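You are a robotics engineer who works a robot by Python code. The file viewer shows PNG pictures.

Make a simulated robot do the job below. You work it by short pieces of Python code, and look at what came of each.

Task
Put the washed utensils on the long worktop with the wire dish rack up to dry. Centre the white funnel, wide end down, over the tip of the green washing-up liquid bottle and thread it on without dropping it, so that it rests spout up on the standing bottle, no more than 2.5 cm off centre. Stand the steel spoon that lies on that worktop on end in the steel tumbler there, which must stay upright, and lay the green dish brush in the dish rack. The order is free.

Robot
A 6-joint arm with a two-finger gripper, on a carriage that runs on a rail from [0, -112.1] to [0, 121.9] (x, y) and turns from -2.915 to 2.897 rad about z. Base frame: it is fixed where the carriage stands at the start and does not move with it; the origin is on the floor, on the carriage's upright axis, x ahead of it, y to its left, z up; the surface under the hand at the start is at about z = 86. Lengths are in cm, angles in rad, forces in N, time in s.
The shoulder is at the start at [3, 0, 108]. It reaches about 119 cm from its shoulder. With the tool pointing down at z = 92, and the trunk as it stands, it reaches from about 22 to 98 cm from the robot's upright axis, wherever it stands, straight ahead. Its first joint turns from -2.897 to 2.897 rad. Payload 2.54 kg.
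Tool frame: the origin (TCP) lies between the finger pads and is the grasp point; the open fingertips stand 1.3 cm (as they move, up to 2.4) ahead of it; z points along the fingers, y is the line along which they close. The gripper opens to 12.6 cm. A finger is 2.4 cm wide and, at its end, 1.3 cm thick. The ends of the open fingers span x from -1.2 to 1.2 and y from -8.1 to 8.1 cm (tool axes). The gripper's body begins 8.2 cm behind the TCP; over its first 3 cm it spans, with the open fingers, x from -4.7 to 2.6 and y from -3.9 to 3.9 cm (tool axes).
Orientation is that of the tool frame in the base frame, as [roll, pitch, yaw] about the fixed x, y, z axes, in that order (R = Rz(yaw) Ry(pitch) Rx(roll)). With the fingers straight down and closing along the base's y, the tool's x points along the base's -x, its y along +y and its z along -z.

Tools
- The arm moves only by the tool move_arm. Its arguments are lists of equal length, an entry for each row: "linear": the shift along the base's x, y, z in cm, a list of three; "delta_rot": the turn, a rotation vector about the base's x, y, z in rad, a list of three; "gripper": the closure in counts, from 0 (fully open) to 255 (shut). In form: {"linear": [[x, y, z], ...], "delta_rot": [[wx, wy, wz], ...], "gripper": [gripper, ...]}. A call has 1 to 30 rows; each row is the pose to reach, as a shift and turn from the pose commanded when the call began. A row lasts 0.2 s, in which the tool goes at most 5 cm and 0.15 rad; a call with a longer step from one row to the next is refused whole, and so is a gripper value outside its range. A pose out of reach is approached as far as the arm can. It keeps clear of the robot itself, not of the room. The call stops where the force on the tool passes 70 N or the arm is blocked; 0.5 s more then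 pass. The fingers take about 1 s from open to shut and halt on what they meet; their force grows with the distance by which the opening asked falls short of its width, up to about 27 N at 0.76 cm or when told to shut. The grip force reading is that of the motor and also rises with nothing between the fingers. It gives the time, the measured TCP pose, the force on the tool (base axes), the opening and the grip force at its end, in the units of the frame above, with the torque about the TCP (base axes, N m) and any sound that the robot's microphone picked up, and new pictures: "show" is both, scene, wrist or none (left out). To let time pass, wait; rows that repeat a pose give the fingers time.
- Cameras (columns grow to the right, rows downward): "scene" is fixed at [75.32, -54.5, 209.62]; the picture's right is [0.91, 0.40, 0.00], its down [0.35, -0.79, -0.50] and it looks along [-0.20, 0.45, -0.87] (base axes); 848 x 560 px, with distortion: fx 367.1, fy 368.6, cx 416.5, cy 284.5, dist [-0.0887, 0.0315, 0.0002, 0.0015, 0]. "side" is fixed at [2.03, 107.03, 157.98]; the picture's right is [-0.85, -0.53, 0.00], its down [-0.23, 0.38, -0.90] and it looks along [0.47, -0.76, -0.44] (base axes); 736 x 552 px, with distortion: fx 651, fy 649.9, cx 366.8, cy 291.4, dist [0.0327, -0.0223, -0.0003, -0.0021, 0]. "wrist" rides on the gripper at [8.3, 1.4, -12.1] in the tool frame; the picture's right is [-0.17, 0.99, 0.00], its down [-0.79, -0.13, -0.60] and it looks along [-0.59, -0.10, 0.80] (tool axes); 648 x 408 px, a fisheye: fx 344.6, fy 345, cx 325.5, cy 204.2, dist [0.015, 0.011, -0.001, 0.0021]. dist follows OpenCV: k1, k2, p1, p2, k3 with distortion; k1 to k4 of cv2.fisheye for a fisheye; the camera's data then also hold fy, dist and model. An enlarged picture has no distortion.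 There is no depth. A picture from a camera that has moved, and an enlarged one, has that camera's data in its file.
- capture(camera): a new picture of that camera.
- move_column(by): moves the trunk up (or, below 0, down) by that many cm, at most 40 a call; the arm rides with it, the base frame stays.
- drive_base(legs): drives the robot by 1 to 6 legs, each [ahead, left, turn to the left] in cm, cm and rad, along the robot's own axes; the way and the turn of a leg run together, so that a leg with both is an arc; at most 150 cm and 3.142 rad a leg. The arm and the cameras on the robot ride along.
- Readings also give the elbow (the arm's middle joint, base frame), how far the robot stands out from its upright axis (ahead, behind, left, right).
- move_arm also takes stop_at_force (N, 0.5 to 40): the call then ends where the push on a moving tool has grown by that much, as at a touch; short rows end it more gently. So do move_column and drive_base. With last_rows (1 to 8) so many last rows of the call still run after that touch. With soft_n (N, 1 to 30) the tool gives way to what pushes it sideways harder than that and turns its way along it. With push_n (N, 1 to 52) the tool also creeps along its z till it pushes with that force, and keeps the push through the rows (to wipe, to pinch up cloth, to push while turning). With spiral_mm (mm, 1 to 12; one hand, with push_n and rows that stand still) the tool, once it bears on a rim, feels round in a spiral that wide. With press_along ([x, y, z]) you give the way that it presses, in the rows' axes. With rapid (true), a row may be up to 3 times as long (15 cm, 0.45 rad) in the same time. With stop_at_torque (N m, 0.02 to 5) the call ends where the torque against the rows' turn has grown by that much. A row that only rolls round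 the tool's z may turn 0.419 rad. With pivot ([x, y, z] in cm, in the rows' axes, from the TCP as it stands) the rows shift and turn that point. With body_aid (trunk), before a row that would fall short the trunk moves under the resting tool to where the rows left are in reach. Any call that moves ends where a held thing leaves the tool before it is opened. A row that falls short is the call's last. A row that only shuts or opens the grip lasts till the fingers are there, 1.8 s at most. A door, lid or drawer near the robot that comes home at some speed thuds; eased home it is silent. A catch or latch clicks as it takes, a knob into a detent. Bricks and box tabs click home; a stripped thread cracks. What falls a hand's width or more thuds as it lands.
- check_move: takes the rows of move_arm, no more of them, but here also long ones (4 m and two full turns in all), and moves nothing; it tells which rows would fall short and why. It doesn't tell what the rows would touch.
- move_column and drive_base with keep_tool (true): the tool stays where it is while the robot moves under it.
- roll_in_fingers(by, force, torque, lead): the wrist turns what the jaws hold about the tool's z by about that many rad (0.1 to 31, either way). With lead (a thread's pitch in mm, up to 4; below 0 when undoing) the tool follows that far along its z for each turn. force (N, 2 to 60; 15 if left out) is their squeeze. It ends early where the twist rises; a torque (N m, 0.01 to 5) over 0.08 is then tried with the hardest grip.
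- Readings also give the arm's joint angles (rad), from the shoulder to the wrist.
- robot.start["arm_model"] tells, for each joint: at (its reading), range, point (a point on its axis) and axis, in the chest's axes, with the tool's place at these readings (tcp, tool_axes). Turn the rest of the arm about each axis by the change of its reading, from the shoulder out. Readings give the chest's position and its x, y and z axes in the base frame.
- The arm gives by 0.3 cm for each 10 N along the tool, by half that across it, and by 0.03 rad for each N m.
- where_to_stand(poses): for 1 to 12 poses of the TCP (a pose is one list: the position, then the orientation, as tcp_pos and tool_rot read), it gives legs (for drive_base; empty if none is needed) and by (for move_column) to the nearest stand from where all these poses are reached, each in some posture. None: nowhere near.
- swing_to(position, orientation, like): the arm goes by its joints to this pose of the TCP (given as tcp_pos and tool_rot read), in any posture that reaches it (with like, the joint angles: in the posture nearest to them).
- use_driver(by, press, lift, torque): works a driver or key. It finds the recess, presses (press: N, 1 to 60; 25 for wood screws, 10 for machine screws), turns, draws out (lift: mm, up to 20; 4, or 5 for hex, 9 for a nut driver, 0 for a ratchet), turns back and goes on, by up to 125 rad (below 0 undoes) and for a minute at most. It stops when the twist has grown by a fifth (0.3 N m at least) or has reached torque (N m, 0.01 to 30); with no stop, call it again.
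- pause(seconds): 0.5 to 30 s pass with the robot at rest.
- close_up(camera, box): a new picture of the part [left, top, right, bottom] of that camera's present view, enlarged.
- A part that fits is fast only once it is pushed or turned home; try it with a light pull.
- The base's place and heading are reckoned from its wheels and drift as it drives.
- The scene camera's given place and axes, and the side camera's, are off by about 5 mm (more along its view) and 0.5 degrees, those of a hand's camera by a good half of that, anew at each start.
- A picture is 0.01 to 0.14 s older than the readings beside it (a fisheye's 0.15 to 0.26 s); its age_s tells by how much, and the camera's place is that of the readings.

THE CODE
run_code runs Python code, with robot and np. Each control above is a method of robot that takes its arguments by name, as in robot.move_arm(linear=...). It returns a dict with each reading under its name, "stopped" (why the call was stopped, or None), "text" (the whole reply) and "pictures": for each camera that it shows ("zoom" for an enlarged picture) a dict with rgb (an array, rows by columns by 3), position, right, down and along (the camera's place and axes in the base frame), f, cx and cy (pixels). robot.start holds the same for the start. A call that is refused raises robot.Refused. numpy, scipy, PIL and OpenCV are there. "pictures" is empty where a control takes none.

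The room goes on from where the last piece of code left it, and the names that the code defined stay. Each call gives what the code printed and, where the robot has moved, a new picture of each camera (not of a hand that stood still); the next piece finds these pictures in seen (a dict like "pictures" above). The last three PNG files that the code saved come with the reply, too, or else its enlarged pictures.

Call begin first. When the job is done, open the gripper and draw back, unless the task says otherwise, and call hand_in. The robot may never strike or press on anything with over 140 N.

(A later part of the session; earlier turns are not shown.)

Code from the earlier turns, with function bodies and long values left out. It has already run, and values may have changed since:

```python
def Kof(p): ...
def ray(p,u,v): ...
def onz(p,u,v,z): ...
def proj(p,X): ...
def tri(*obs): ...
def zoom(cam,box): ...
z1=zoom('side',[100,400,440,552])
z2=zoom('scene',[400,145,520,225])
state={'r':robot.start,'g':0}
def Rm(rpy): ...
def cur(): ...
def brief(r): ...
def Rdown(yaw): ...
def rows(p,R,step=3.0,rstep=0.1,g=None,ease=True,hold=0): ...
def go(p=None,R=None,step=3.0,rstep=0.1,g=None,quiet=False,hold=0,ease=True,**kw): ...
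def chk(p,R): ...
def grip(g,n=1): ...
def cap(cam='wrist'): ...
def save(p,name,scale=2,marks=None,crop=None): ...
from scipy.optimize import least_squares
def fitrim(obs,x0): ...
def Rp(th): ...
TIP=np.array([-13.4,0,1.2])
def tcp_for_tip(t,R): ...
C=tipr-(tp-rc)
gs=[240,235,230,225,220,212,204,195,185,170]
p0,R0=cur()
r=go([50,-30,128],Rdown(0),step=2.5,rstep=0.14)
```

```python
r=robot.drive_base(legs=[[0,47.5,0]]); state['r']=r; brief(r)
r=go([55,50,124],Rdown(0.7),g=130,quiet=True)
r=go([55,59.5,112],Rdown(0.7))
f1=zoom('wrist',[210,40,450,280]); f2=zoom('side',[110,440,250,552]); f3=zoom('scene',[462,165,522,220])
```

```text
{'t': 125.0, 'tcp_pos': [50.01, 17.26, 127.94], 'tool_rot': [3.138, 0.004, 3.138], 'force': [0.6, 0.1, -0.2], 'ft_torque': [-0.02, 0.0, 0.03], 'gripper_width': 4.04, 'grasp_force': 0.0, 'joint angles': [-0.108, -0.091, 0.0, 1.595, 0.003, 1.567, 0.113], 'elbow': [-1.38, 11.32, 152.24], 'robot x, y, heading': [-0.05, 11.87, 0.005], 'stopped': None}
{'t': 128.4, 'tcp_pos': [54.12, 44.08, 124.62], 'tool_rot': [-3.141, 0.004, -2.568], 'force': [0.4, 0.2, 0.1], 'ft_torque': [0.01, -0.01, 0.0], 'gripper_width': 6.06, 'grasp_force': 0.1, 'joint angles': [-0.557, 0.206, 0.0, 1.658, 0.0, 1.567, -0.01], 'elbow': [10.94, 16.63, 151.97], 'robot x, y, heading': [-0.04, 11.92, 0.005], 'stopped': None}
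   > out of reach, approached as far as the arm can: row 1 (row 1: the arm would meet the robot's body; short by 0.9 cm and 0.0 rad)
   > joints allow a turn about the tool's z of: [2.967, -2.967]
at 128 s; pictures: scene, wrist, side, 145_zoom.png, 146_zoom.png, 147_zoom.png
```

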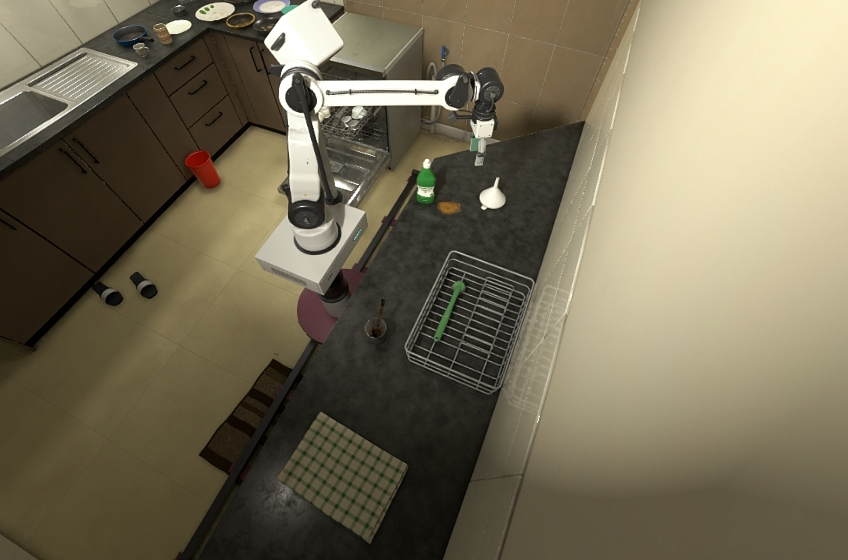

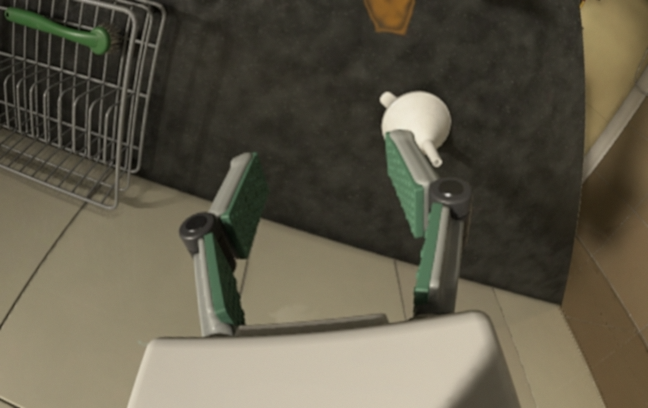

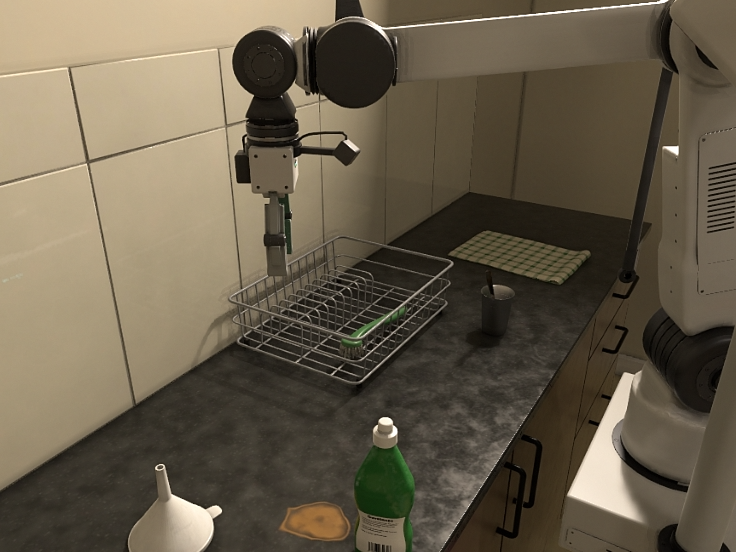

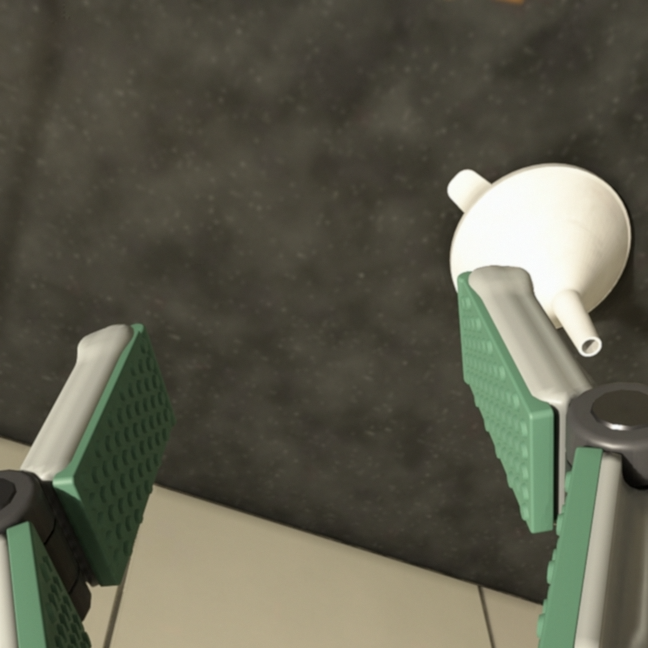

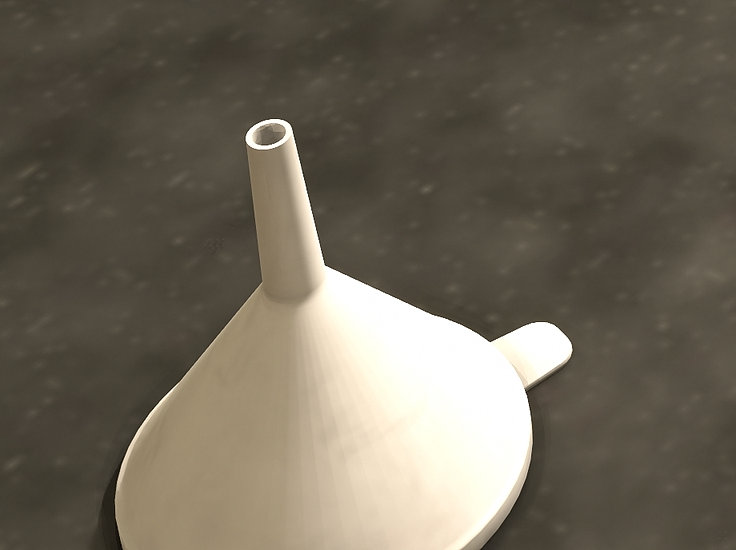

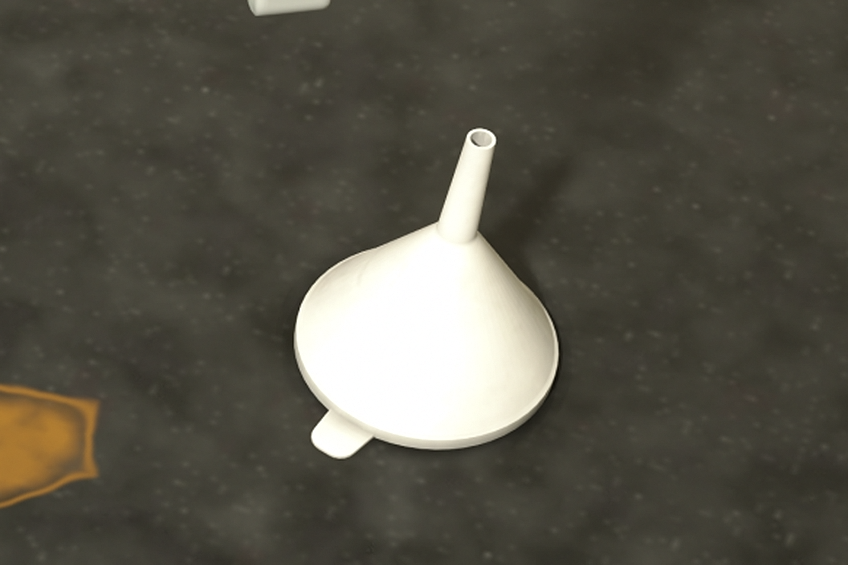

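```python
r=robot.move_arm(linear=[[0,-2,0],[0,-5,0],[0,-8,0],[0,-11,0],[0,-14,0],[0,-16,0]],delta_rot=[[0,0,0]]*6,gripper=[130]*6); state['r']=r; brief(r)
r=robot.drive_base(legs=[[0,32,0]]); state['r']=r; brief(r)
e=list(Rdown(0.3).as_euler('xyz'))
print(robot.where_to_stand(poses=[[60.3,64.2,97]+e,[60.3,64.2,125]+e,[33.3,51.6,125]+e,[33.3,51.6,112]+e])['text'])
chk([55,62.5,110],Rdown(0.3))
```

```text
{'t': 130.1, 'tcp_pos': [53.97, 28.04, 124.49], 'tool_rot': [3.137, 0.005, -2.57], 'force': [-0.5, -1.1, 0.4], 'ft_torque': [0.04, -0.04, 0.0], 'gripper_width': 6.06, 'grasp_force': 0.1, 'joint angles': [-0.3, 0.051, 0.0, 1.679, 0.005, 1.567, -0.267], 'elbow': [5.07, 12.52, 152.32], 'robot x, y, heading': [-0.04, 11.92, 0.005], 'stopped': None}
   > joints allow a turn about the tool's z of: [3.142, -2.618]
{'t': 132.3, 'tcp_pos': [53.91, 60.09, 124.63], 'tool_rot': [-3.141, 0.003, -2.566], 'force': [0.5, 0.4, 0.1], 'ft_torque': [0.05, 0.0, -0.02], 'gripper_width': 6.06, 'grasp_force': 0.0, 'joint angles': [-0.302, 0.051, 0.0, 1.679, 0.002, 1.569, -0.267], 'elbow': [5.21, 44.85, 152.5], 'robot x, y, heading': [-0.03, 43.62, 0.005], 'stopped': None}
legs: []
by: 0.0
every row is in reach
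at 132 s; pictures: scene, wrist, side
```

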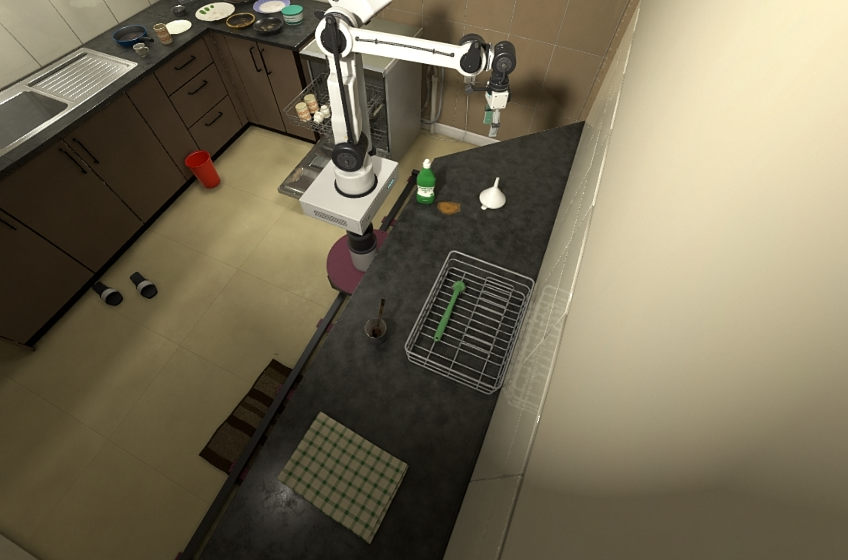

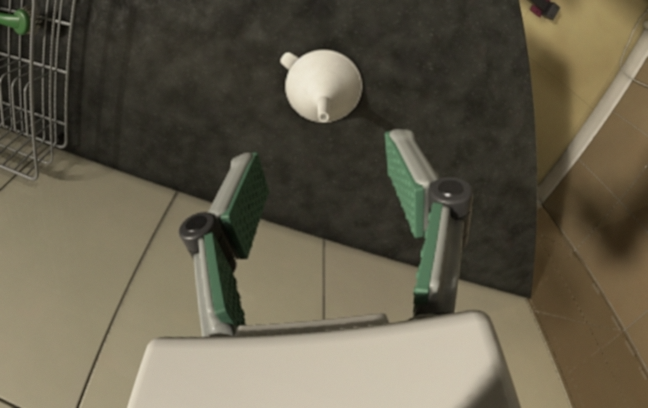

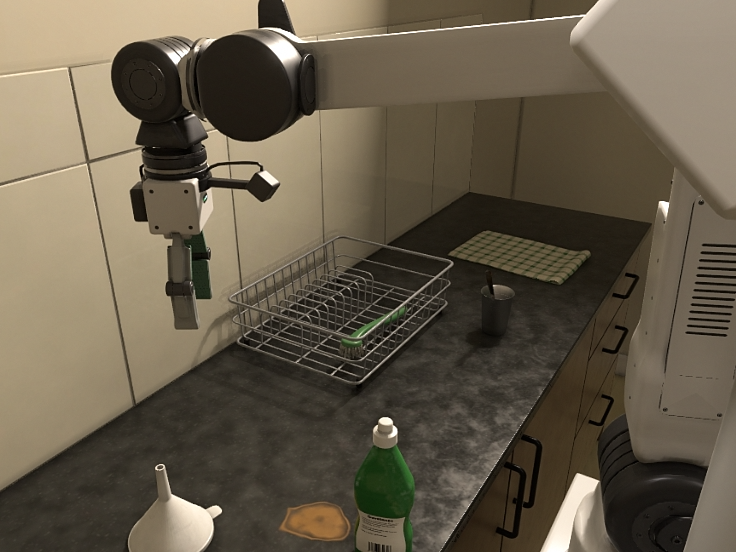

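```python
Y=0.3
chk([33.3,51.6,125],Rdown(Y))
r=go([33.3,51.6,125],Rdown(Y),g=170,quiet=True); print(r['stopped'])
b1=zoom('wrist',[240,0,420,180])
r=go([33.3,51.6,114],Rdown(Y),step=1.5,stop_at_force=3)
b2=zoom('wrist',[240,60,420,240]); b3=zoom('side',[320,340,450,480]); b4=zoom('scene',[395,125,460,210])
for nm,p in zip('abc',(b2,b3,b4)): save(p,nm+'.png',scale=1)
```

```text
every row is in reach
None
{'t': 140.1, 'tcp_pos': [33.1, 51.43, 113.98], 'tool_rot': [-3.14, -0.002, -2.847], 'force': [-0.4, -0.1, 0.3], 'ft_torque': [0.03, -0.01, -0.02], 'gripper_width': 4.04, 'grasp_force': 0.2, 'joint angles': [-0.236, -0.435, 0.0, 1.838, -0.002, 1.573, -0.054], 'elbow': [-15.22, 39.77, 148.76], 'robot x, y, heading': [0.19, 43.76, 0.007], 'stopped': None}
   > joints allow a turn about the tool's z of: [2.967, -2.793]
at 140 s; pictures: scene, wrist, side, a.png, b.png, c.png
```

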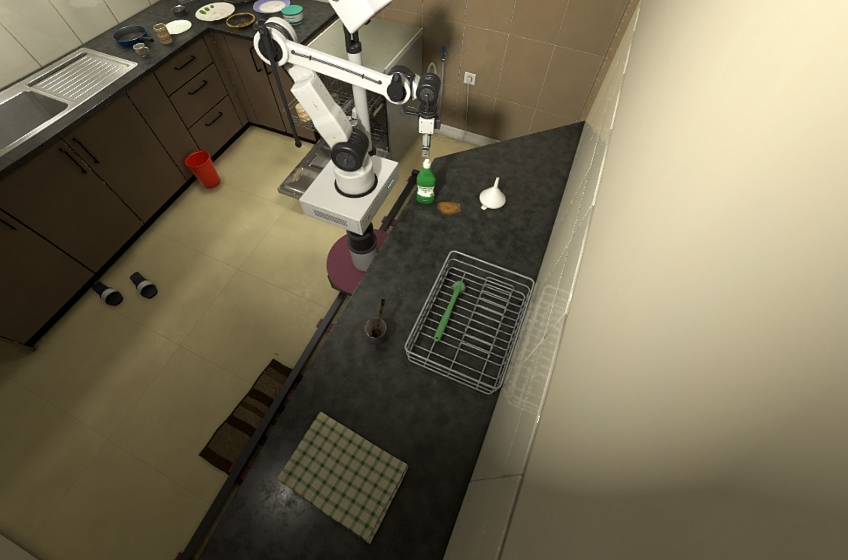

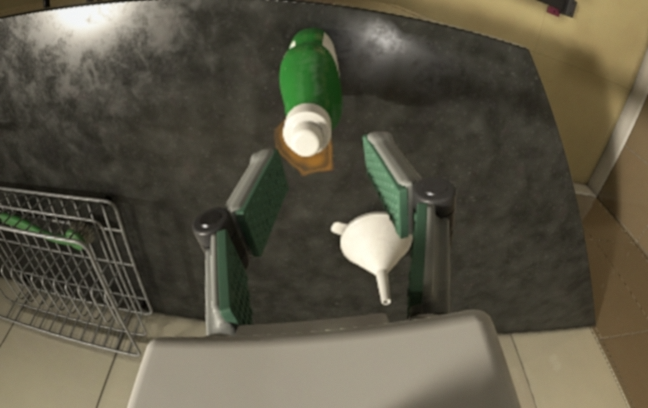

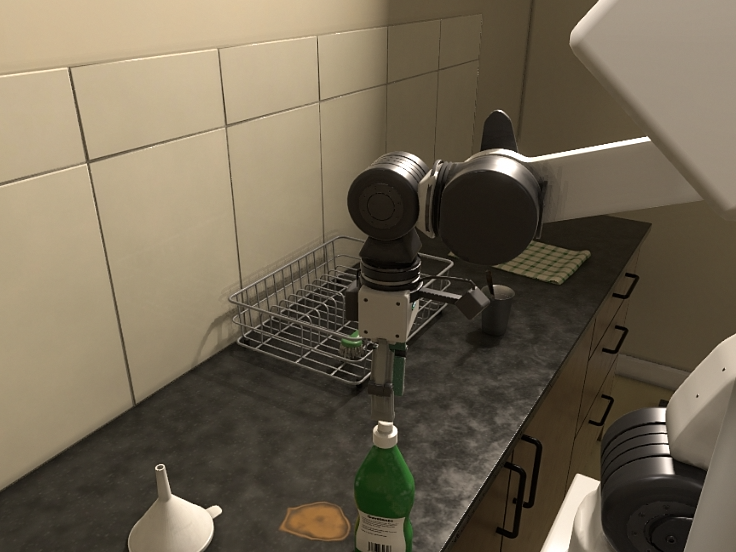

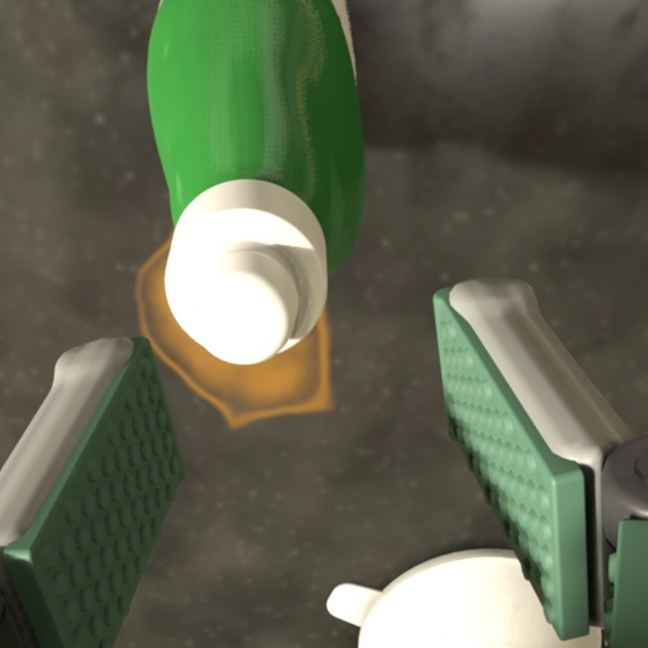

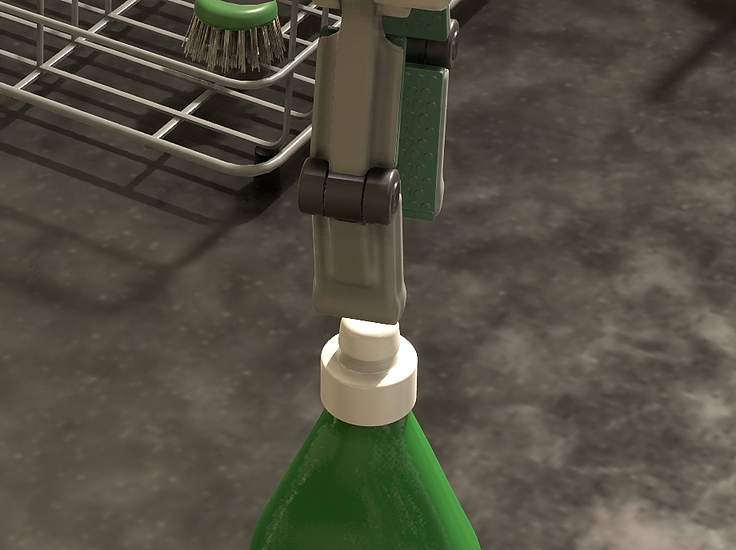

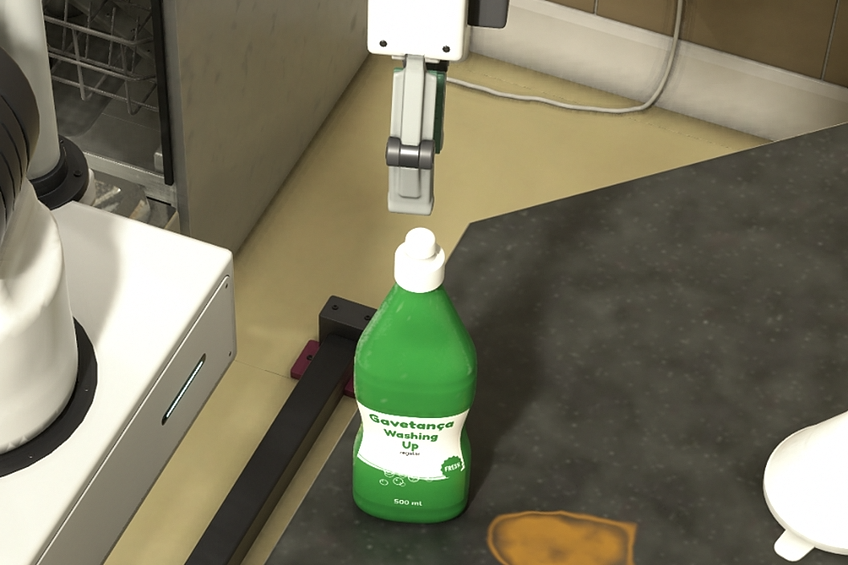

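```python
pb,Rb=cur()
for z in (108.3,109): print('tip',z,onz(b2,244,319,z))
r=go([33.3,51.6,120],Rdown(Y),quiet=True); 
r=go([60.3,63.8,116],Rdown(Y),quiet=True); print(r['stopped'])
f1=zoom('wrist',[240,0,420,180])
r=go([60.3,63.8,104],Rdown(Y),step=1.5,stop_at_force=3)
f2=zoom('wrist',[240,60,420,240])
for nm,p in zip('abc',(b1,f1,f2)): save(p,nm+'.png',scale=1)
```

```text
tip 108.3 [ 33.75  50.49 108.3 ]
tip 109 [ 33.4   50.49 109.  ]
None
{'t': 150.3, 'tcp_pos': [60.34, 63.93, 104.21], 'tool_rot': [-3.142, 0.004, -2.847], 'force': [-0.5, 0.1, -0.3], 'ft_torque': [0.01, 0.02, -0.02], 'gripper_width': 4.04, 'grasp_force': 0.0, 'joint angles': [-0.326, 0.358, 0.0, 2.133, 0.0, 1.567, 0.037], 'elbow': [17.8, 49.48, 149.91], 'robot x, y, heading': [0.19, 43.76, 0.007], 'stopped': None}
   > joints allow a turn about the tool's z of: [2.967, -2.967]
at 150 s; pictures: scene, wrist, side, a.png, b.png, c.png
```

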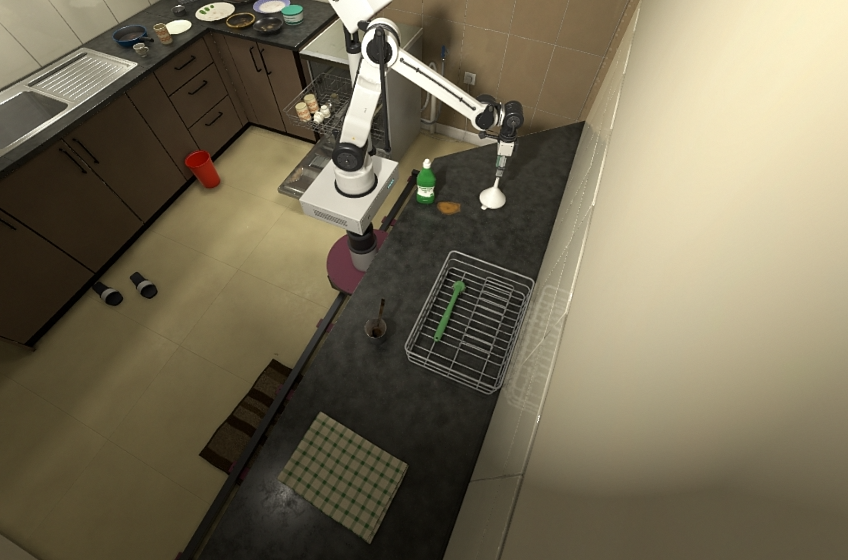

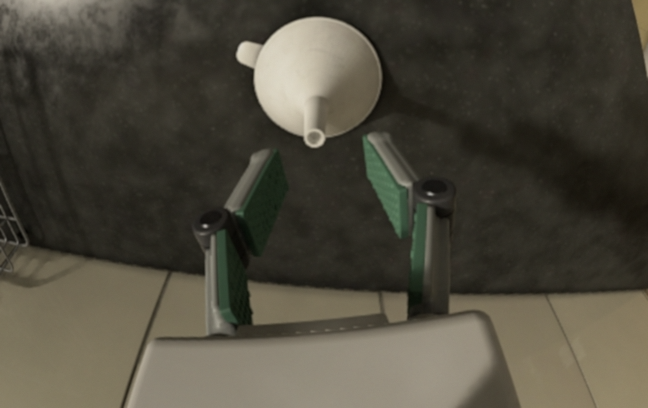

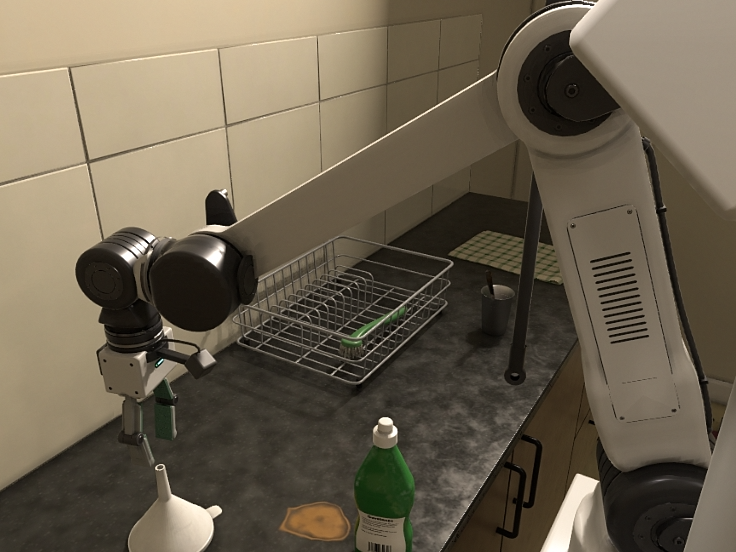

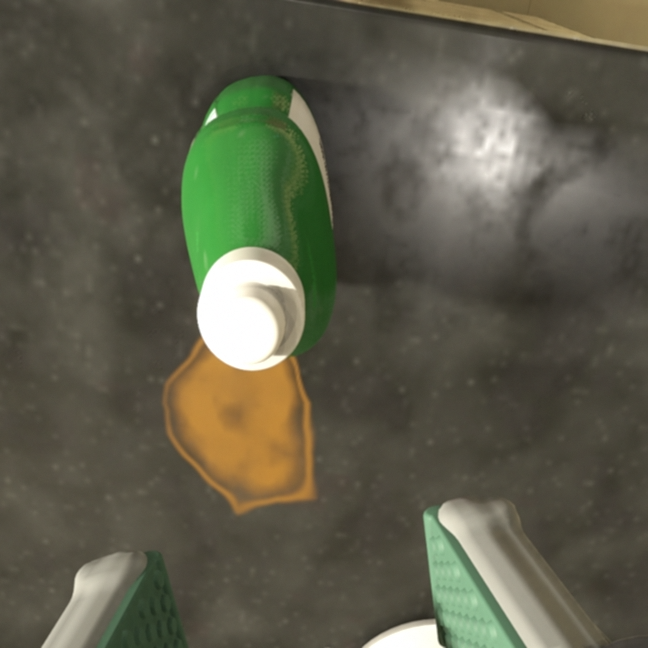

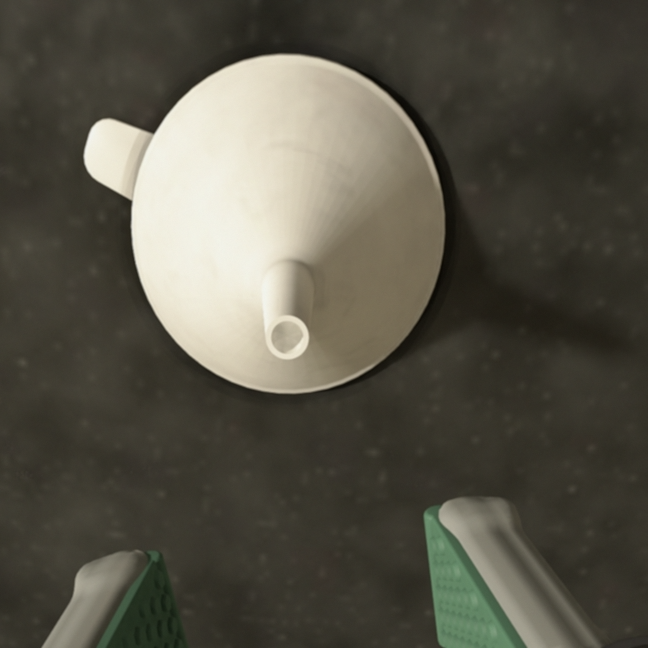

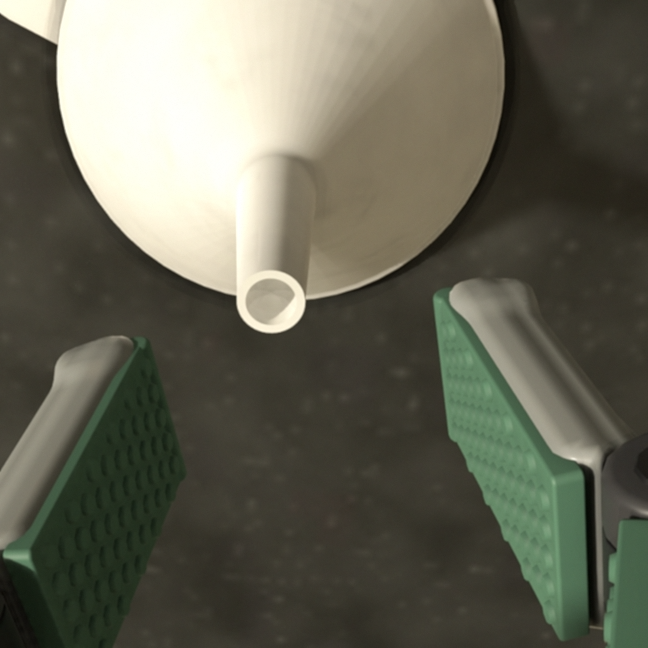

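```python
print('funnel top',tri((f1,287,337),(f2,271,301)), [onz(f2,271,301,z) for z in (98.2,98.8)],[onz(f1,287,337,z) for z in (98.2,98.8)])
print('bottle top',tri((b1,249,333),(b2,244,319)), [onz(b1,249,333,z) for z in (108.3,109)])
for z in (86.0,86.6):
    P=np.array([onz(f1,u,v,z) for u,v in [(132,228),(445,222),(290,393),(178,345),(400,342)]])
    s=least_squares(lambda x:np.hypot(P[:,0]-x[0],P[:,1]-x[1])-x[2],[60,64,5.5]); print(z,s.x,s.fun)
print('spout top dia',np.linalg.norm(onz(f2,236,301,98.5)-onz(f2,306,301,98.5)))
print('neck',tri((z1,140,360),(z2,669,300)))
print('cap dia',np.linalg.norm(onz(b2,165,280,107)-onz(b2,327,280,107)))
```

```text
funnel top (array([60.76, 63.36, 98.38]), [0.04, 0.04]) [array([60.85, 63.41, 98.2 ]), array([60.56, 63.39, 98.8 ])] [array([60.81, 63.32, 98.2 ]), array([60.63, 63.3 , 98.8 ])]
bottle top (array([ 33.13,  50.36, 109.57]), [0.13, 0.13]) [array([ 33.52,  50.21, 108.3 ]), array([ 33.31,  50.22, 109.  ])]
86.0 [60.9  63.28  5.77] [-0.03  0.02 -0.01  0.04 -0.03]
86.6 [60.77 63.27  5.69] [-0.03  0.02 -0.01  0.04 -0.03]
spout top dia 1.1949814699466248
neck (array([60.39, 64.29, 93.54]), [0.06, 0.06])
cap dia 2.9371123019519776
at 150 s; pictures: none, as the robot has not moved
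```

```python
F=np.array([60.72,63.4])
r=go([F[0],F[1],102.5],Rdown(Y),step=0.7,quiet=True)
r=go([F[0],F[1],97.4],Rdown(Y),step=0.7,stop_at_force=3)
f3=zoom('wrist',[240,70,420,250]); f4=zoom('side',[100,420,240,552]); f5=zoom('scene',[462,155,532,220])
```

```text
{'t': 154.7, 'tcp_pos': [60.71, 63.28, 97.4], 'tool_rot': [3.14, -0.005, -2.838], 'force': [0.1, -0.6, 0.1], 'ft_torque': [0.0, -0.01, 0.01], 'gripper_width': 4.04, 'grasp_force': 0.0, 'joint angles': [-0.316, 0.457, 0.0, 2.288, 0.002, 1.574, 0.019], 'elbow': [21.99, 50.54, 148.17], 'robot x, y, heading': [0.19, 43.76, 0.007], 'stopped': None}
   > joints allow a turn about the tool's z of: [2.967, -2.967]
at 155 s; pictures: scene, wrist, side, 170_zoom.png, 171_zoom.png, 172_zoom.png
```

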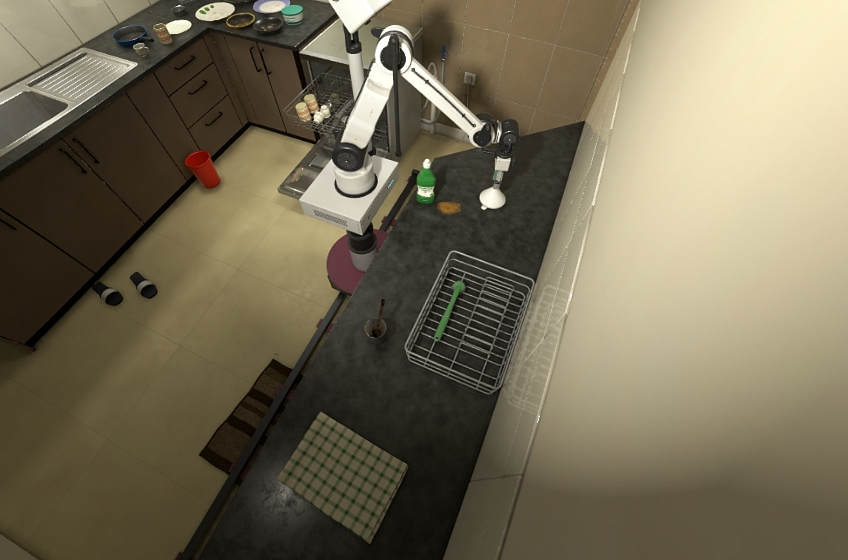

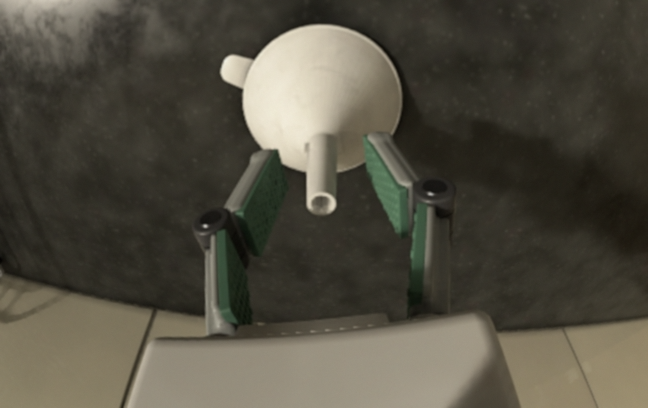

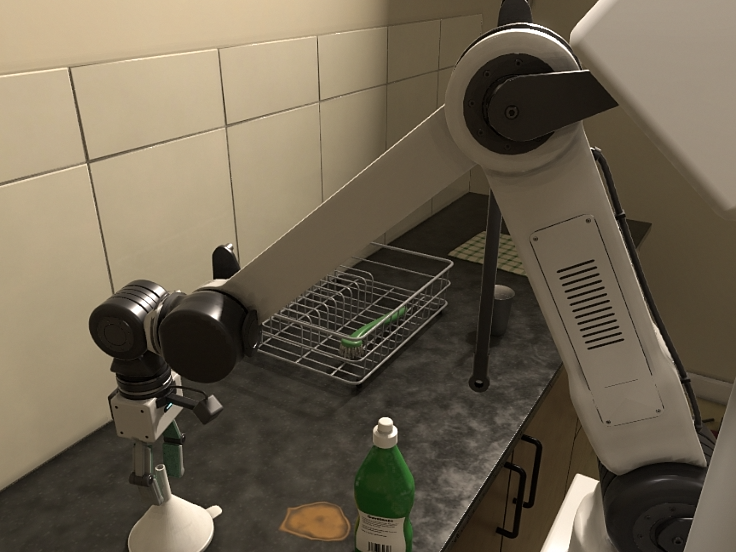

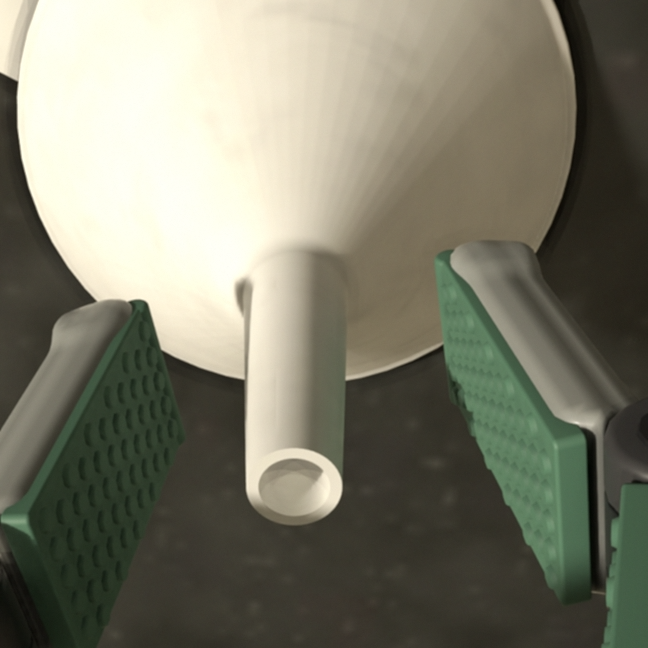

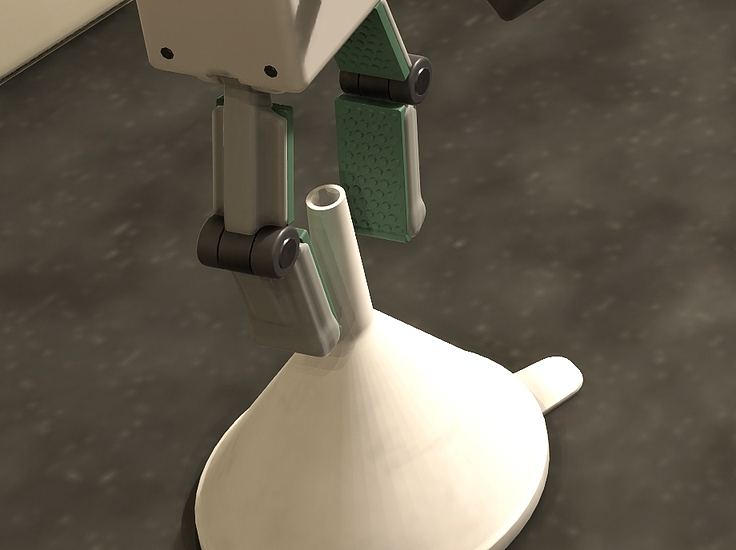

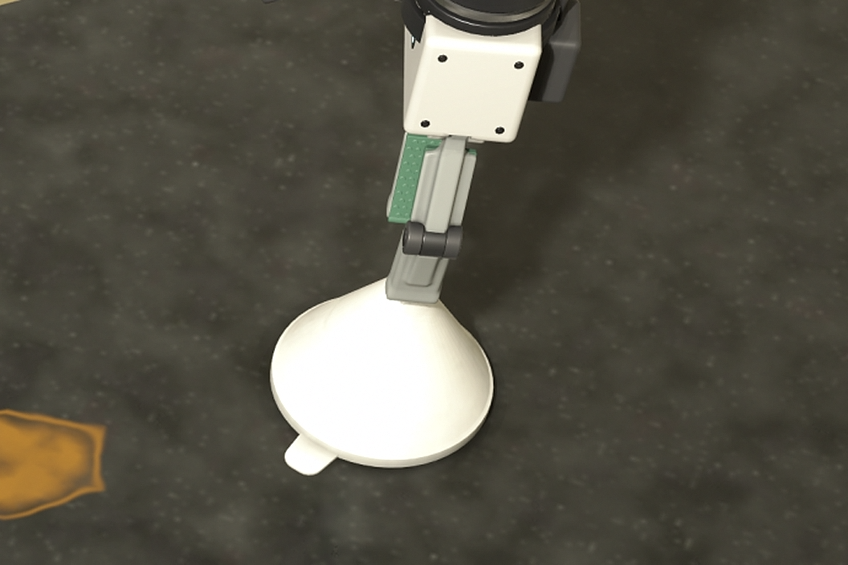

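```python
p0,R0=cur()
X=tri((f3,294,487),(f2,271,301),(f1,287,337)); print(X, R0.inv().apply(X[0]-p0))
o=R0.inv().apply(onz(f3,294,487,98.6)-p0); print(o)
o=o-[0.15,0.03,0]; o[2]=0
if np.linalg.norm(o)>0.12 and np.linalg.norm(o)<0.8:
    r=go(p0+R0.apply(o),None,quiet=True); print(cur()[0])
gs=[185,198,208,216,222,228,234,238,238]
r=robot.move_arm(linear=[[0,0,0]]*len(gs),delta_rot=[[0,0,0]]*len(gs),gripper=gs); state['r']=r; state['g']=238; brief(r)
pg,Rg=cur()
f6=zoom('wrist',[220,10,430,250])
r=robot.move_arm(linear=[[0,0,z] for z in (0.2,0.5,1,1.6,2.3,3,3.5)],delta_rot=[[0,0,0]]*7,gripper=[238]*7); state['r']=r; brief(r)
f7=zoom('wrist',[220,10,430,250]); f4=zoom('side',[90,410,250,552])
```

```text
(array([60.95, 63.34, 97.87]), [0.07, 0.09, 0.04]) [-0.24 -0.01 -0.47]
[ 0.33  0.03 -1.2 ]
[60.34 63.36 97.32]
{'t': 157.6, 'tcp_pos': [60.33, 63.35, 97.31], 'tool_rot': [3.14, -0.005, -2.838], 'force': [0.0, -0.1, -1.0], 'ft_torque': [0.01, 0.01, 0.02], 'gripper_width': 1.64, 'grasp_force': 25.2, 'joint angles': [-0.318, 0.454, 0.0, 2.292, 0.002, 1.574, 0.021], 'elbow': [21.41, 50.65, 148.22], 'robot x, y, heading': [0.19, 43.76, 0.007], 'stopped': None}
   > mean force: [0.02, -0.24, 0.11]
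   > joints allow a turn about the tool's z of: [2.967, -2.967]
{'t': 159.5, 'tcp_pos': [60.4, 63.32, 100.89], 'tool_rot': [3.14, -0.005, -2.838], 'force': [0.2, 1.5, 0.2], 'ft_torque': [0.04, 0.02, -0.01], 'gripper_width': 1.64, 'grasp_force': 24.2, 'joint angles': [-0.316, 0.403, 0.0, 2.21, 0.002, 1.574, 0.019], 'elbow': [19.68, 49.68, 149.11], 'robot x, y, heading': [0.19, 43.76, 0.007], 'stopped': None}
   > joints allow a turn about the tool's z of: [2.967, -2.967]
at 160 s; pictures: scene, wrist, side, 176_zoom.png, 178_zoom.png, 179_zoom.png
```

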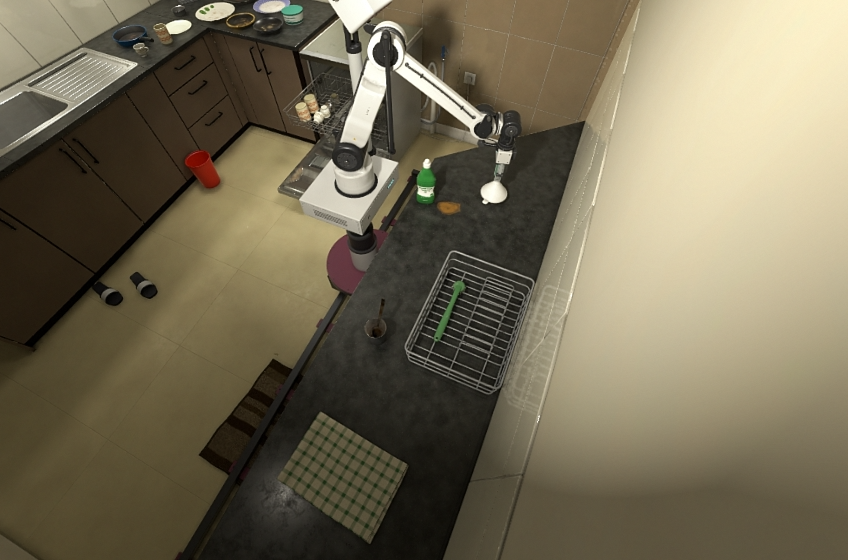

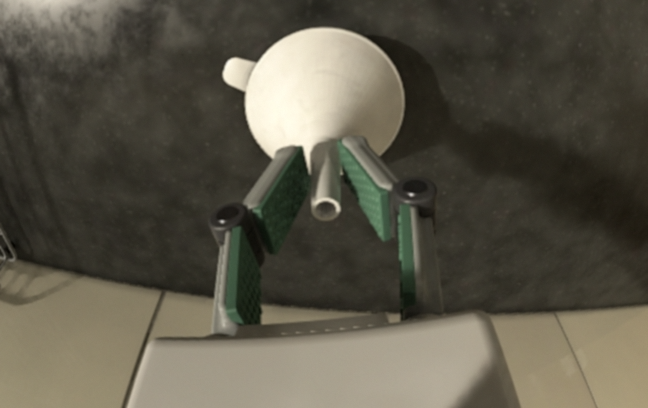

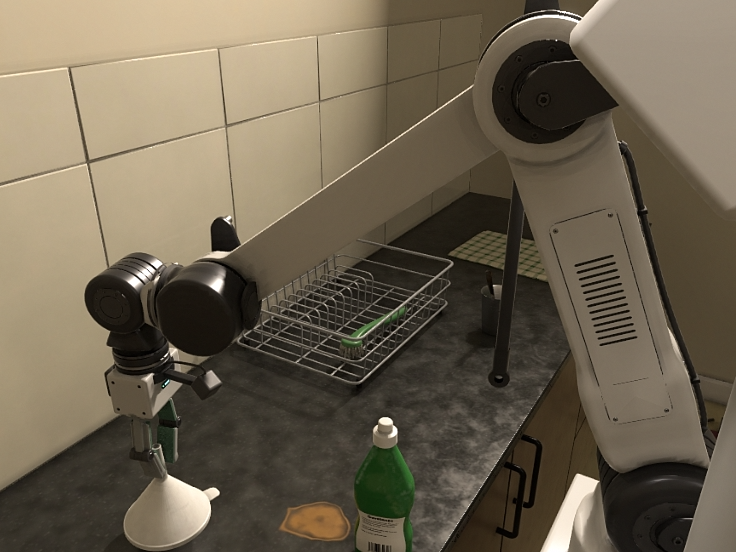

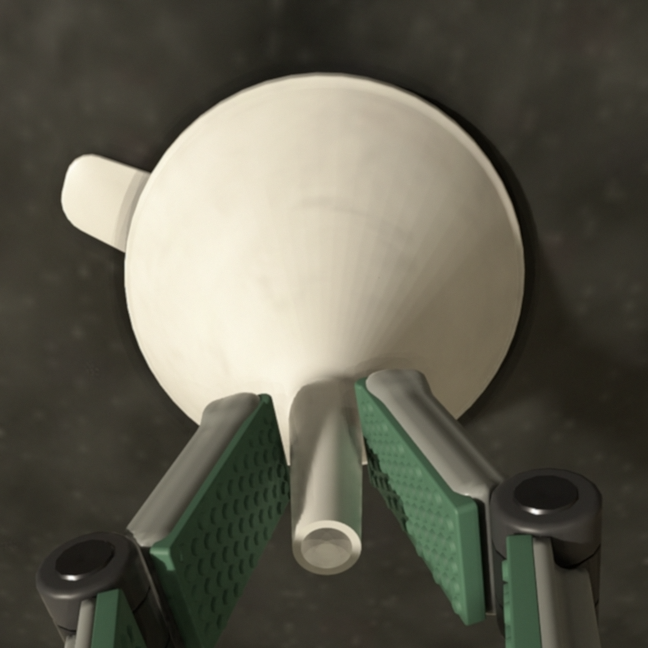

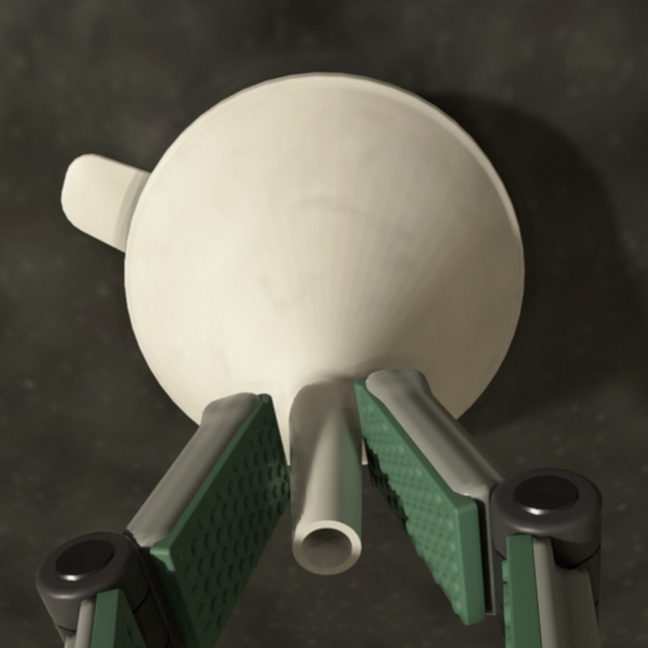

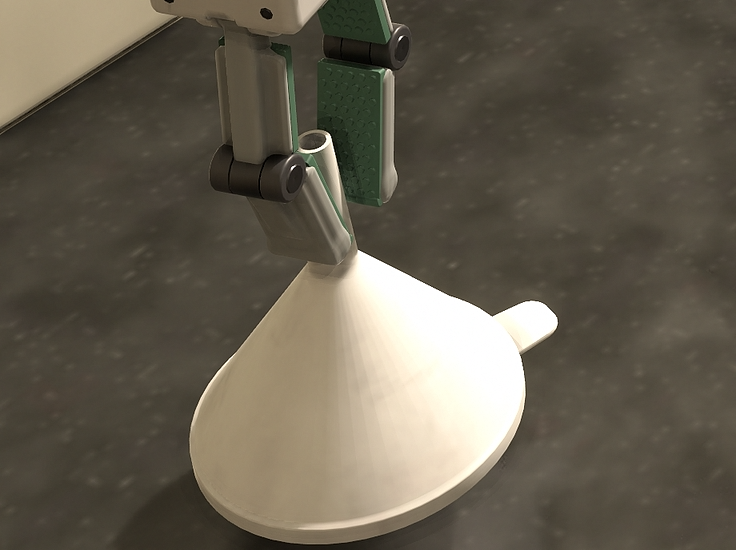

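```python
r=go([60.4,63.3,125],Rdown(Y),step=2.5,quiet=True); print(r['stopped'],r['gripper_width'])
r=go([33.1,50.45,125],Rdown(Y),step=2.0,quiet=True); print(r['stopped'],r['gripper_width'])
r=go([33.1,50.45,123.5],Rdown(Y),step=0.5)
g1=zoom('wrist',[220,10,430,250]); g2=zoom('side',[300,290,470,480]); g3=zoom('scene',[395,115,460,195])
```

```text
None 1.64
None 1.64
{'t': 168.7, 'tcp_pos': [33.2, 50.27, 123.56], 'tool_rot': [3.141, -0.001, -2.839], 'force': [0.2, -0.3, -0.2], 'ft_torque': [0.01, -0.05, 0.02], 'gripper_width': 1.64, 'grasp_force': 25.2, 'joint angles': [-0.194, -0.473, 0.0, 1.587, 0.002, 1.573, -0.103], 'elbow': [-17.14, 40.15, 147.81], 'robot x, y, heading': [0.19, 43.76, 0.007], 'stopped': None}
   > joints allow a turn about the tool's z of: [2.967, -2.793]
at 169 s; pictures: scene, wrist, side, 184_zoom.png, 185_zoom.png, 186_zoom.png
```

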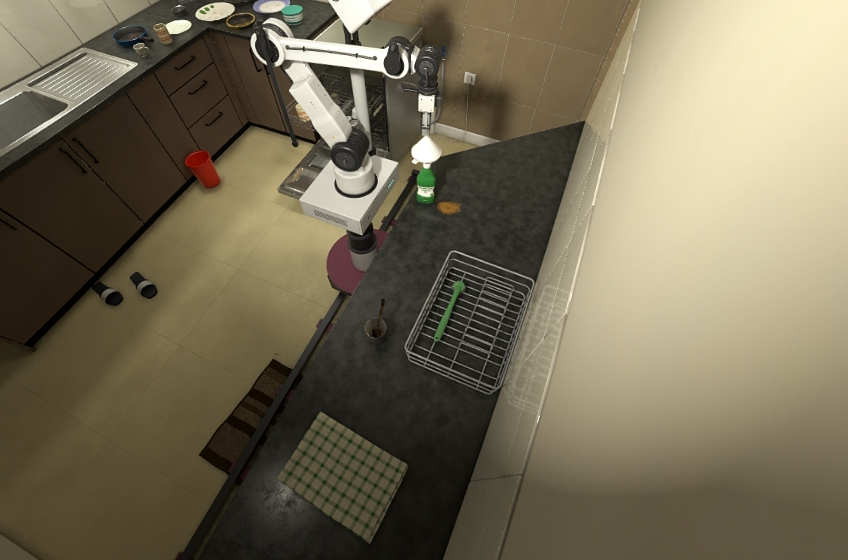

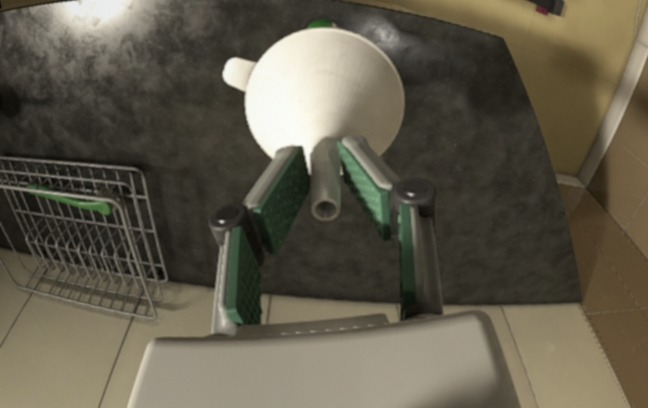

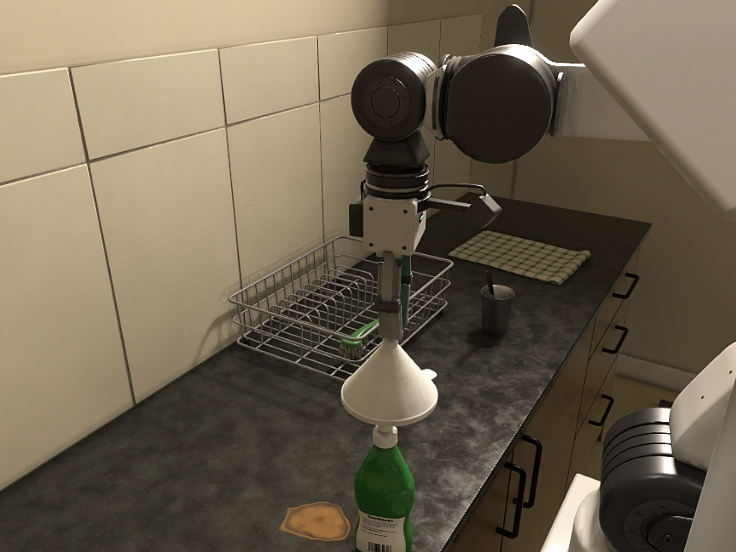

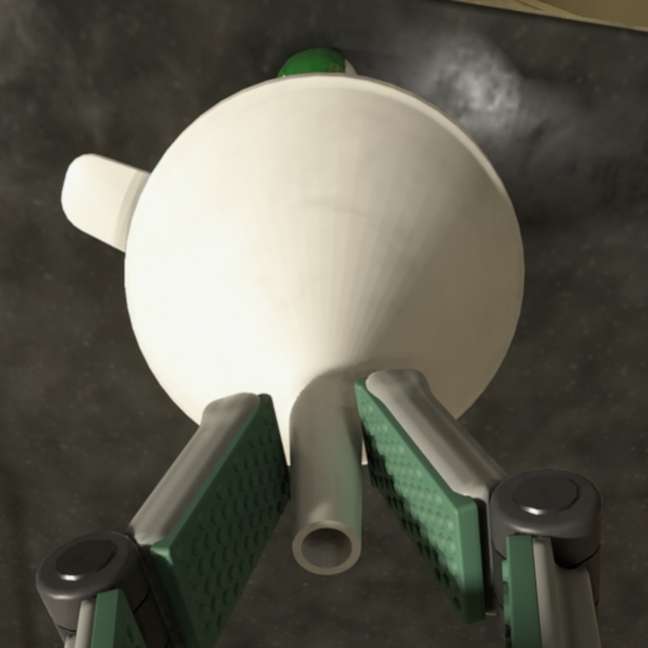

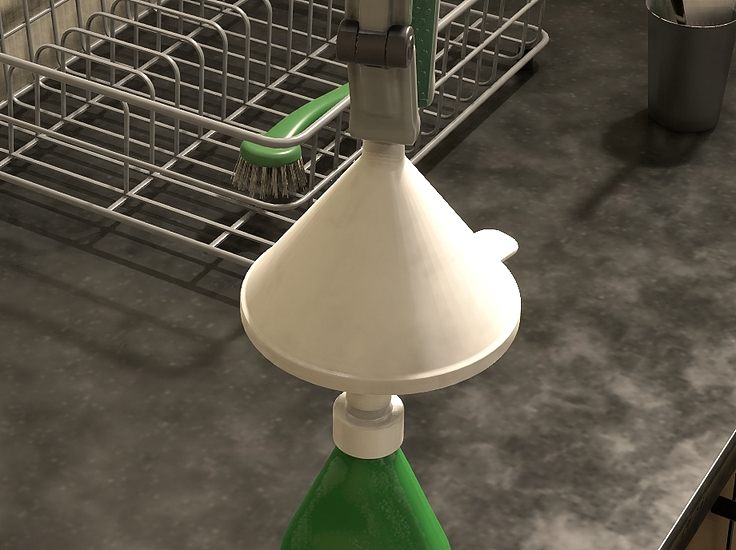

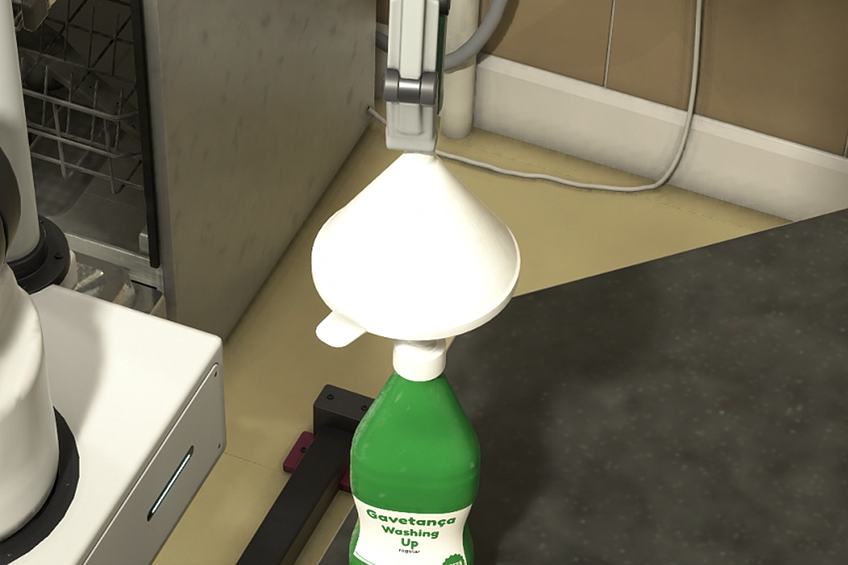

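```python
def fitcirc(obs,x0):
    # obs: (picture, left u, right u, front bottom v)
    th=np.linspace(0,2*np.pi,360)
    def res(x):
        P=np.stack([x[0]+x[3]*np.cos(th),x[1]+x[3]*np.sin(th),x[2]+0*th],1); out=[]
        for p,l,r_,b in obs:
            uv=proj(p,P); out+=[uv[:,0].min()-l,uv[:,0].max()-r_,uv[:,1].max()-b]
        return out
    s=least_squares(res,x0,diff_step=1e-4); return s.x,s.fun
fr=fitcirc([(g2,240.5,520.5,393),(g3,312,520,341)],[33,51,112,5.7]); print(fr)
cp=fitcirc([(g2,333,403,459),(g3,393,445,381)],[33,51,105,1.5]); print(cp)
print('bottle tip',tri((z1,617,195),(z2,192,112)))
print('offset',fr[0]-cp[0])
```

```text
(array([ 33.03,  51.41, 112.7 ,   5.74]), array([ 2.92,  4.6 ,  0.7 ,  6.52,  3.88, -0.52]))
(array([ 33.37,  51.6 , 105.93,   1.49]), array([ 4.08,  4.39,  0.97,  6.22,  5.45, -0.78]))
bottle tip (array([ 33.27,  51.59, 108.94]), [0.27, 0.27])
offset [-0.34 -0.19  6.77  4.25]
at 169 s; pictures: none, as the robot has not moved
```

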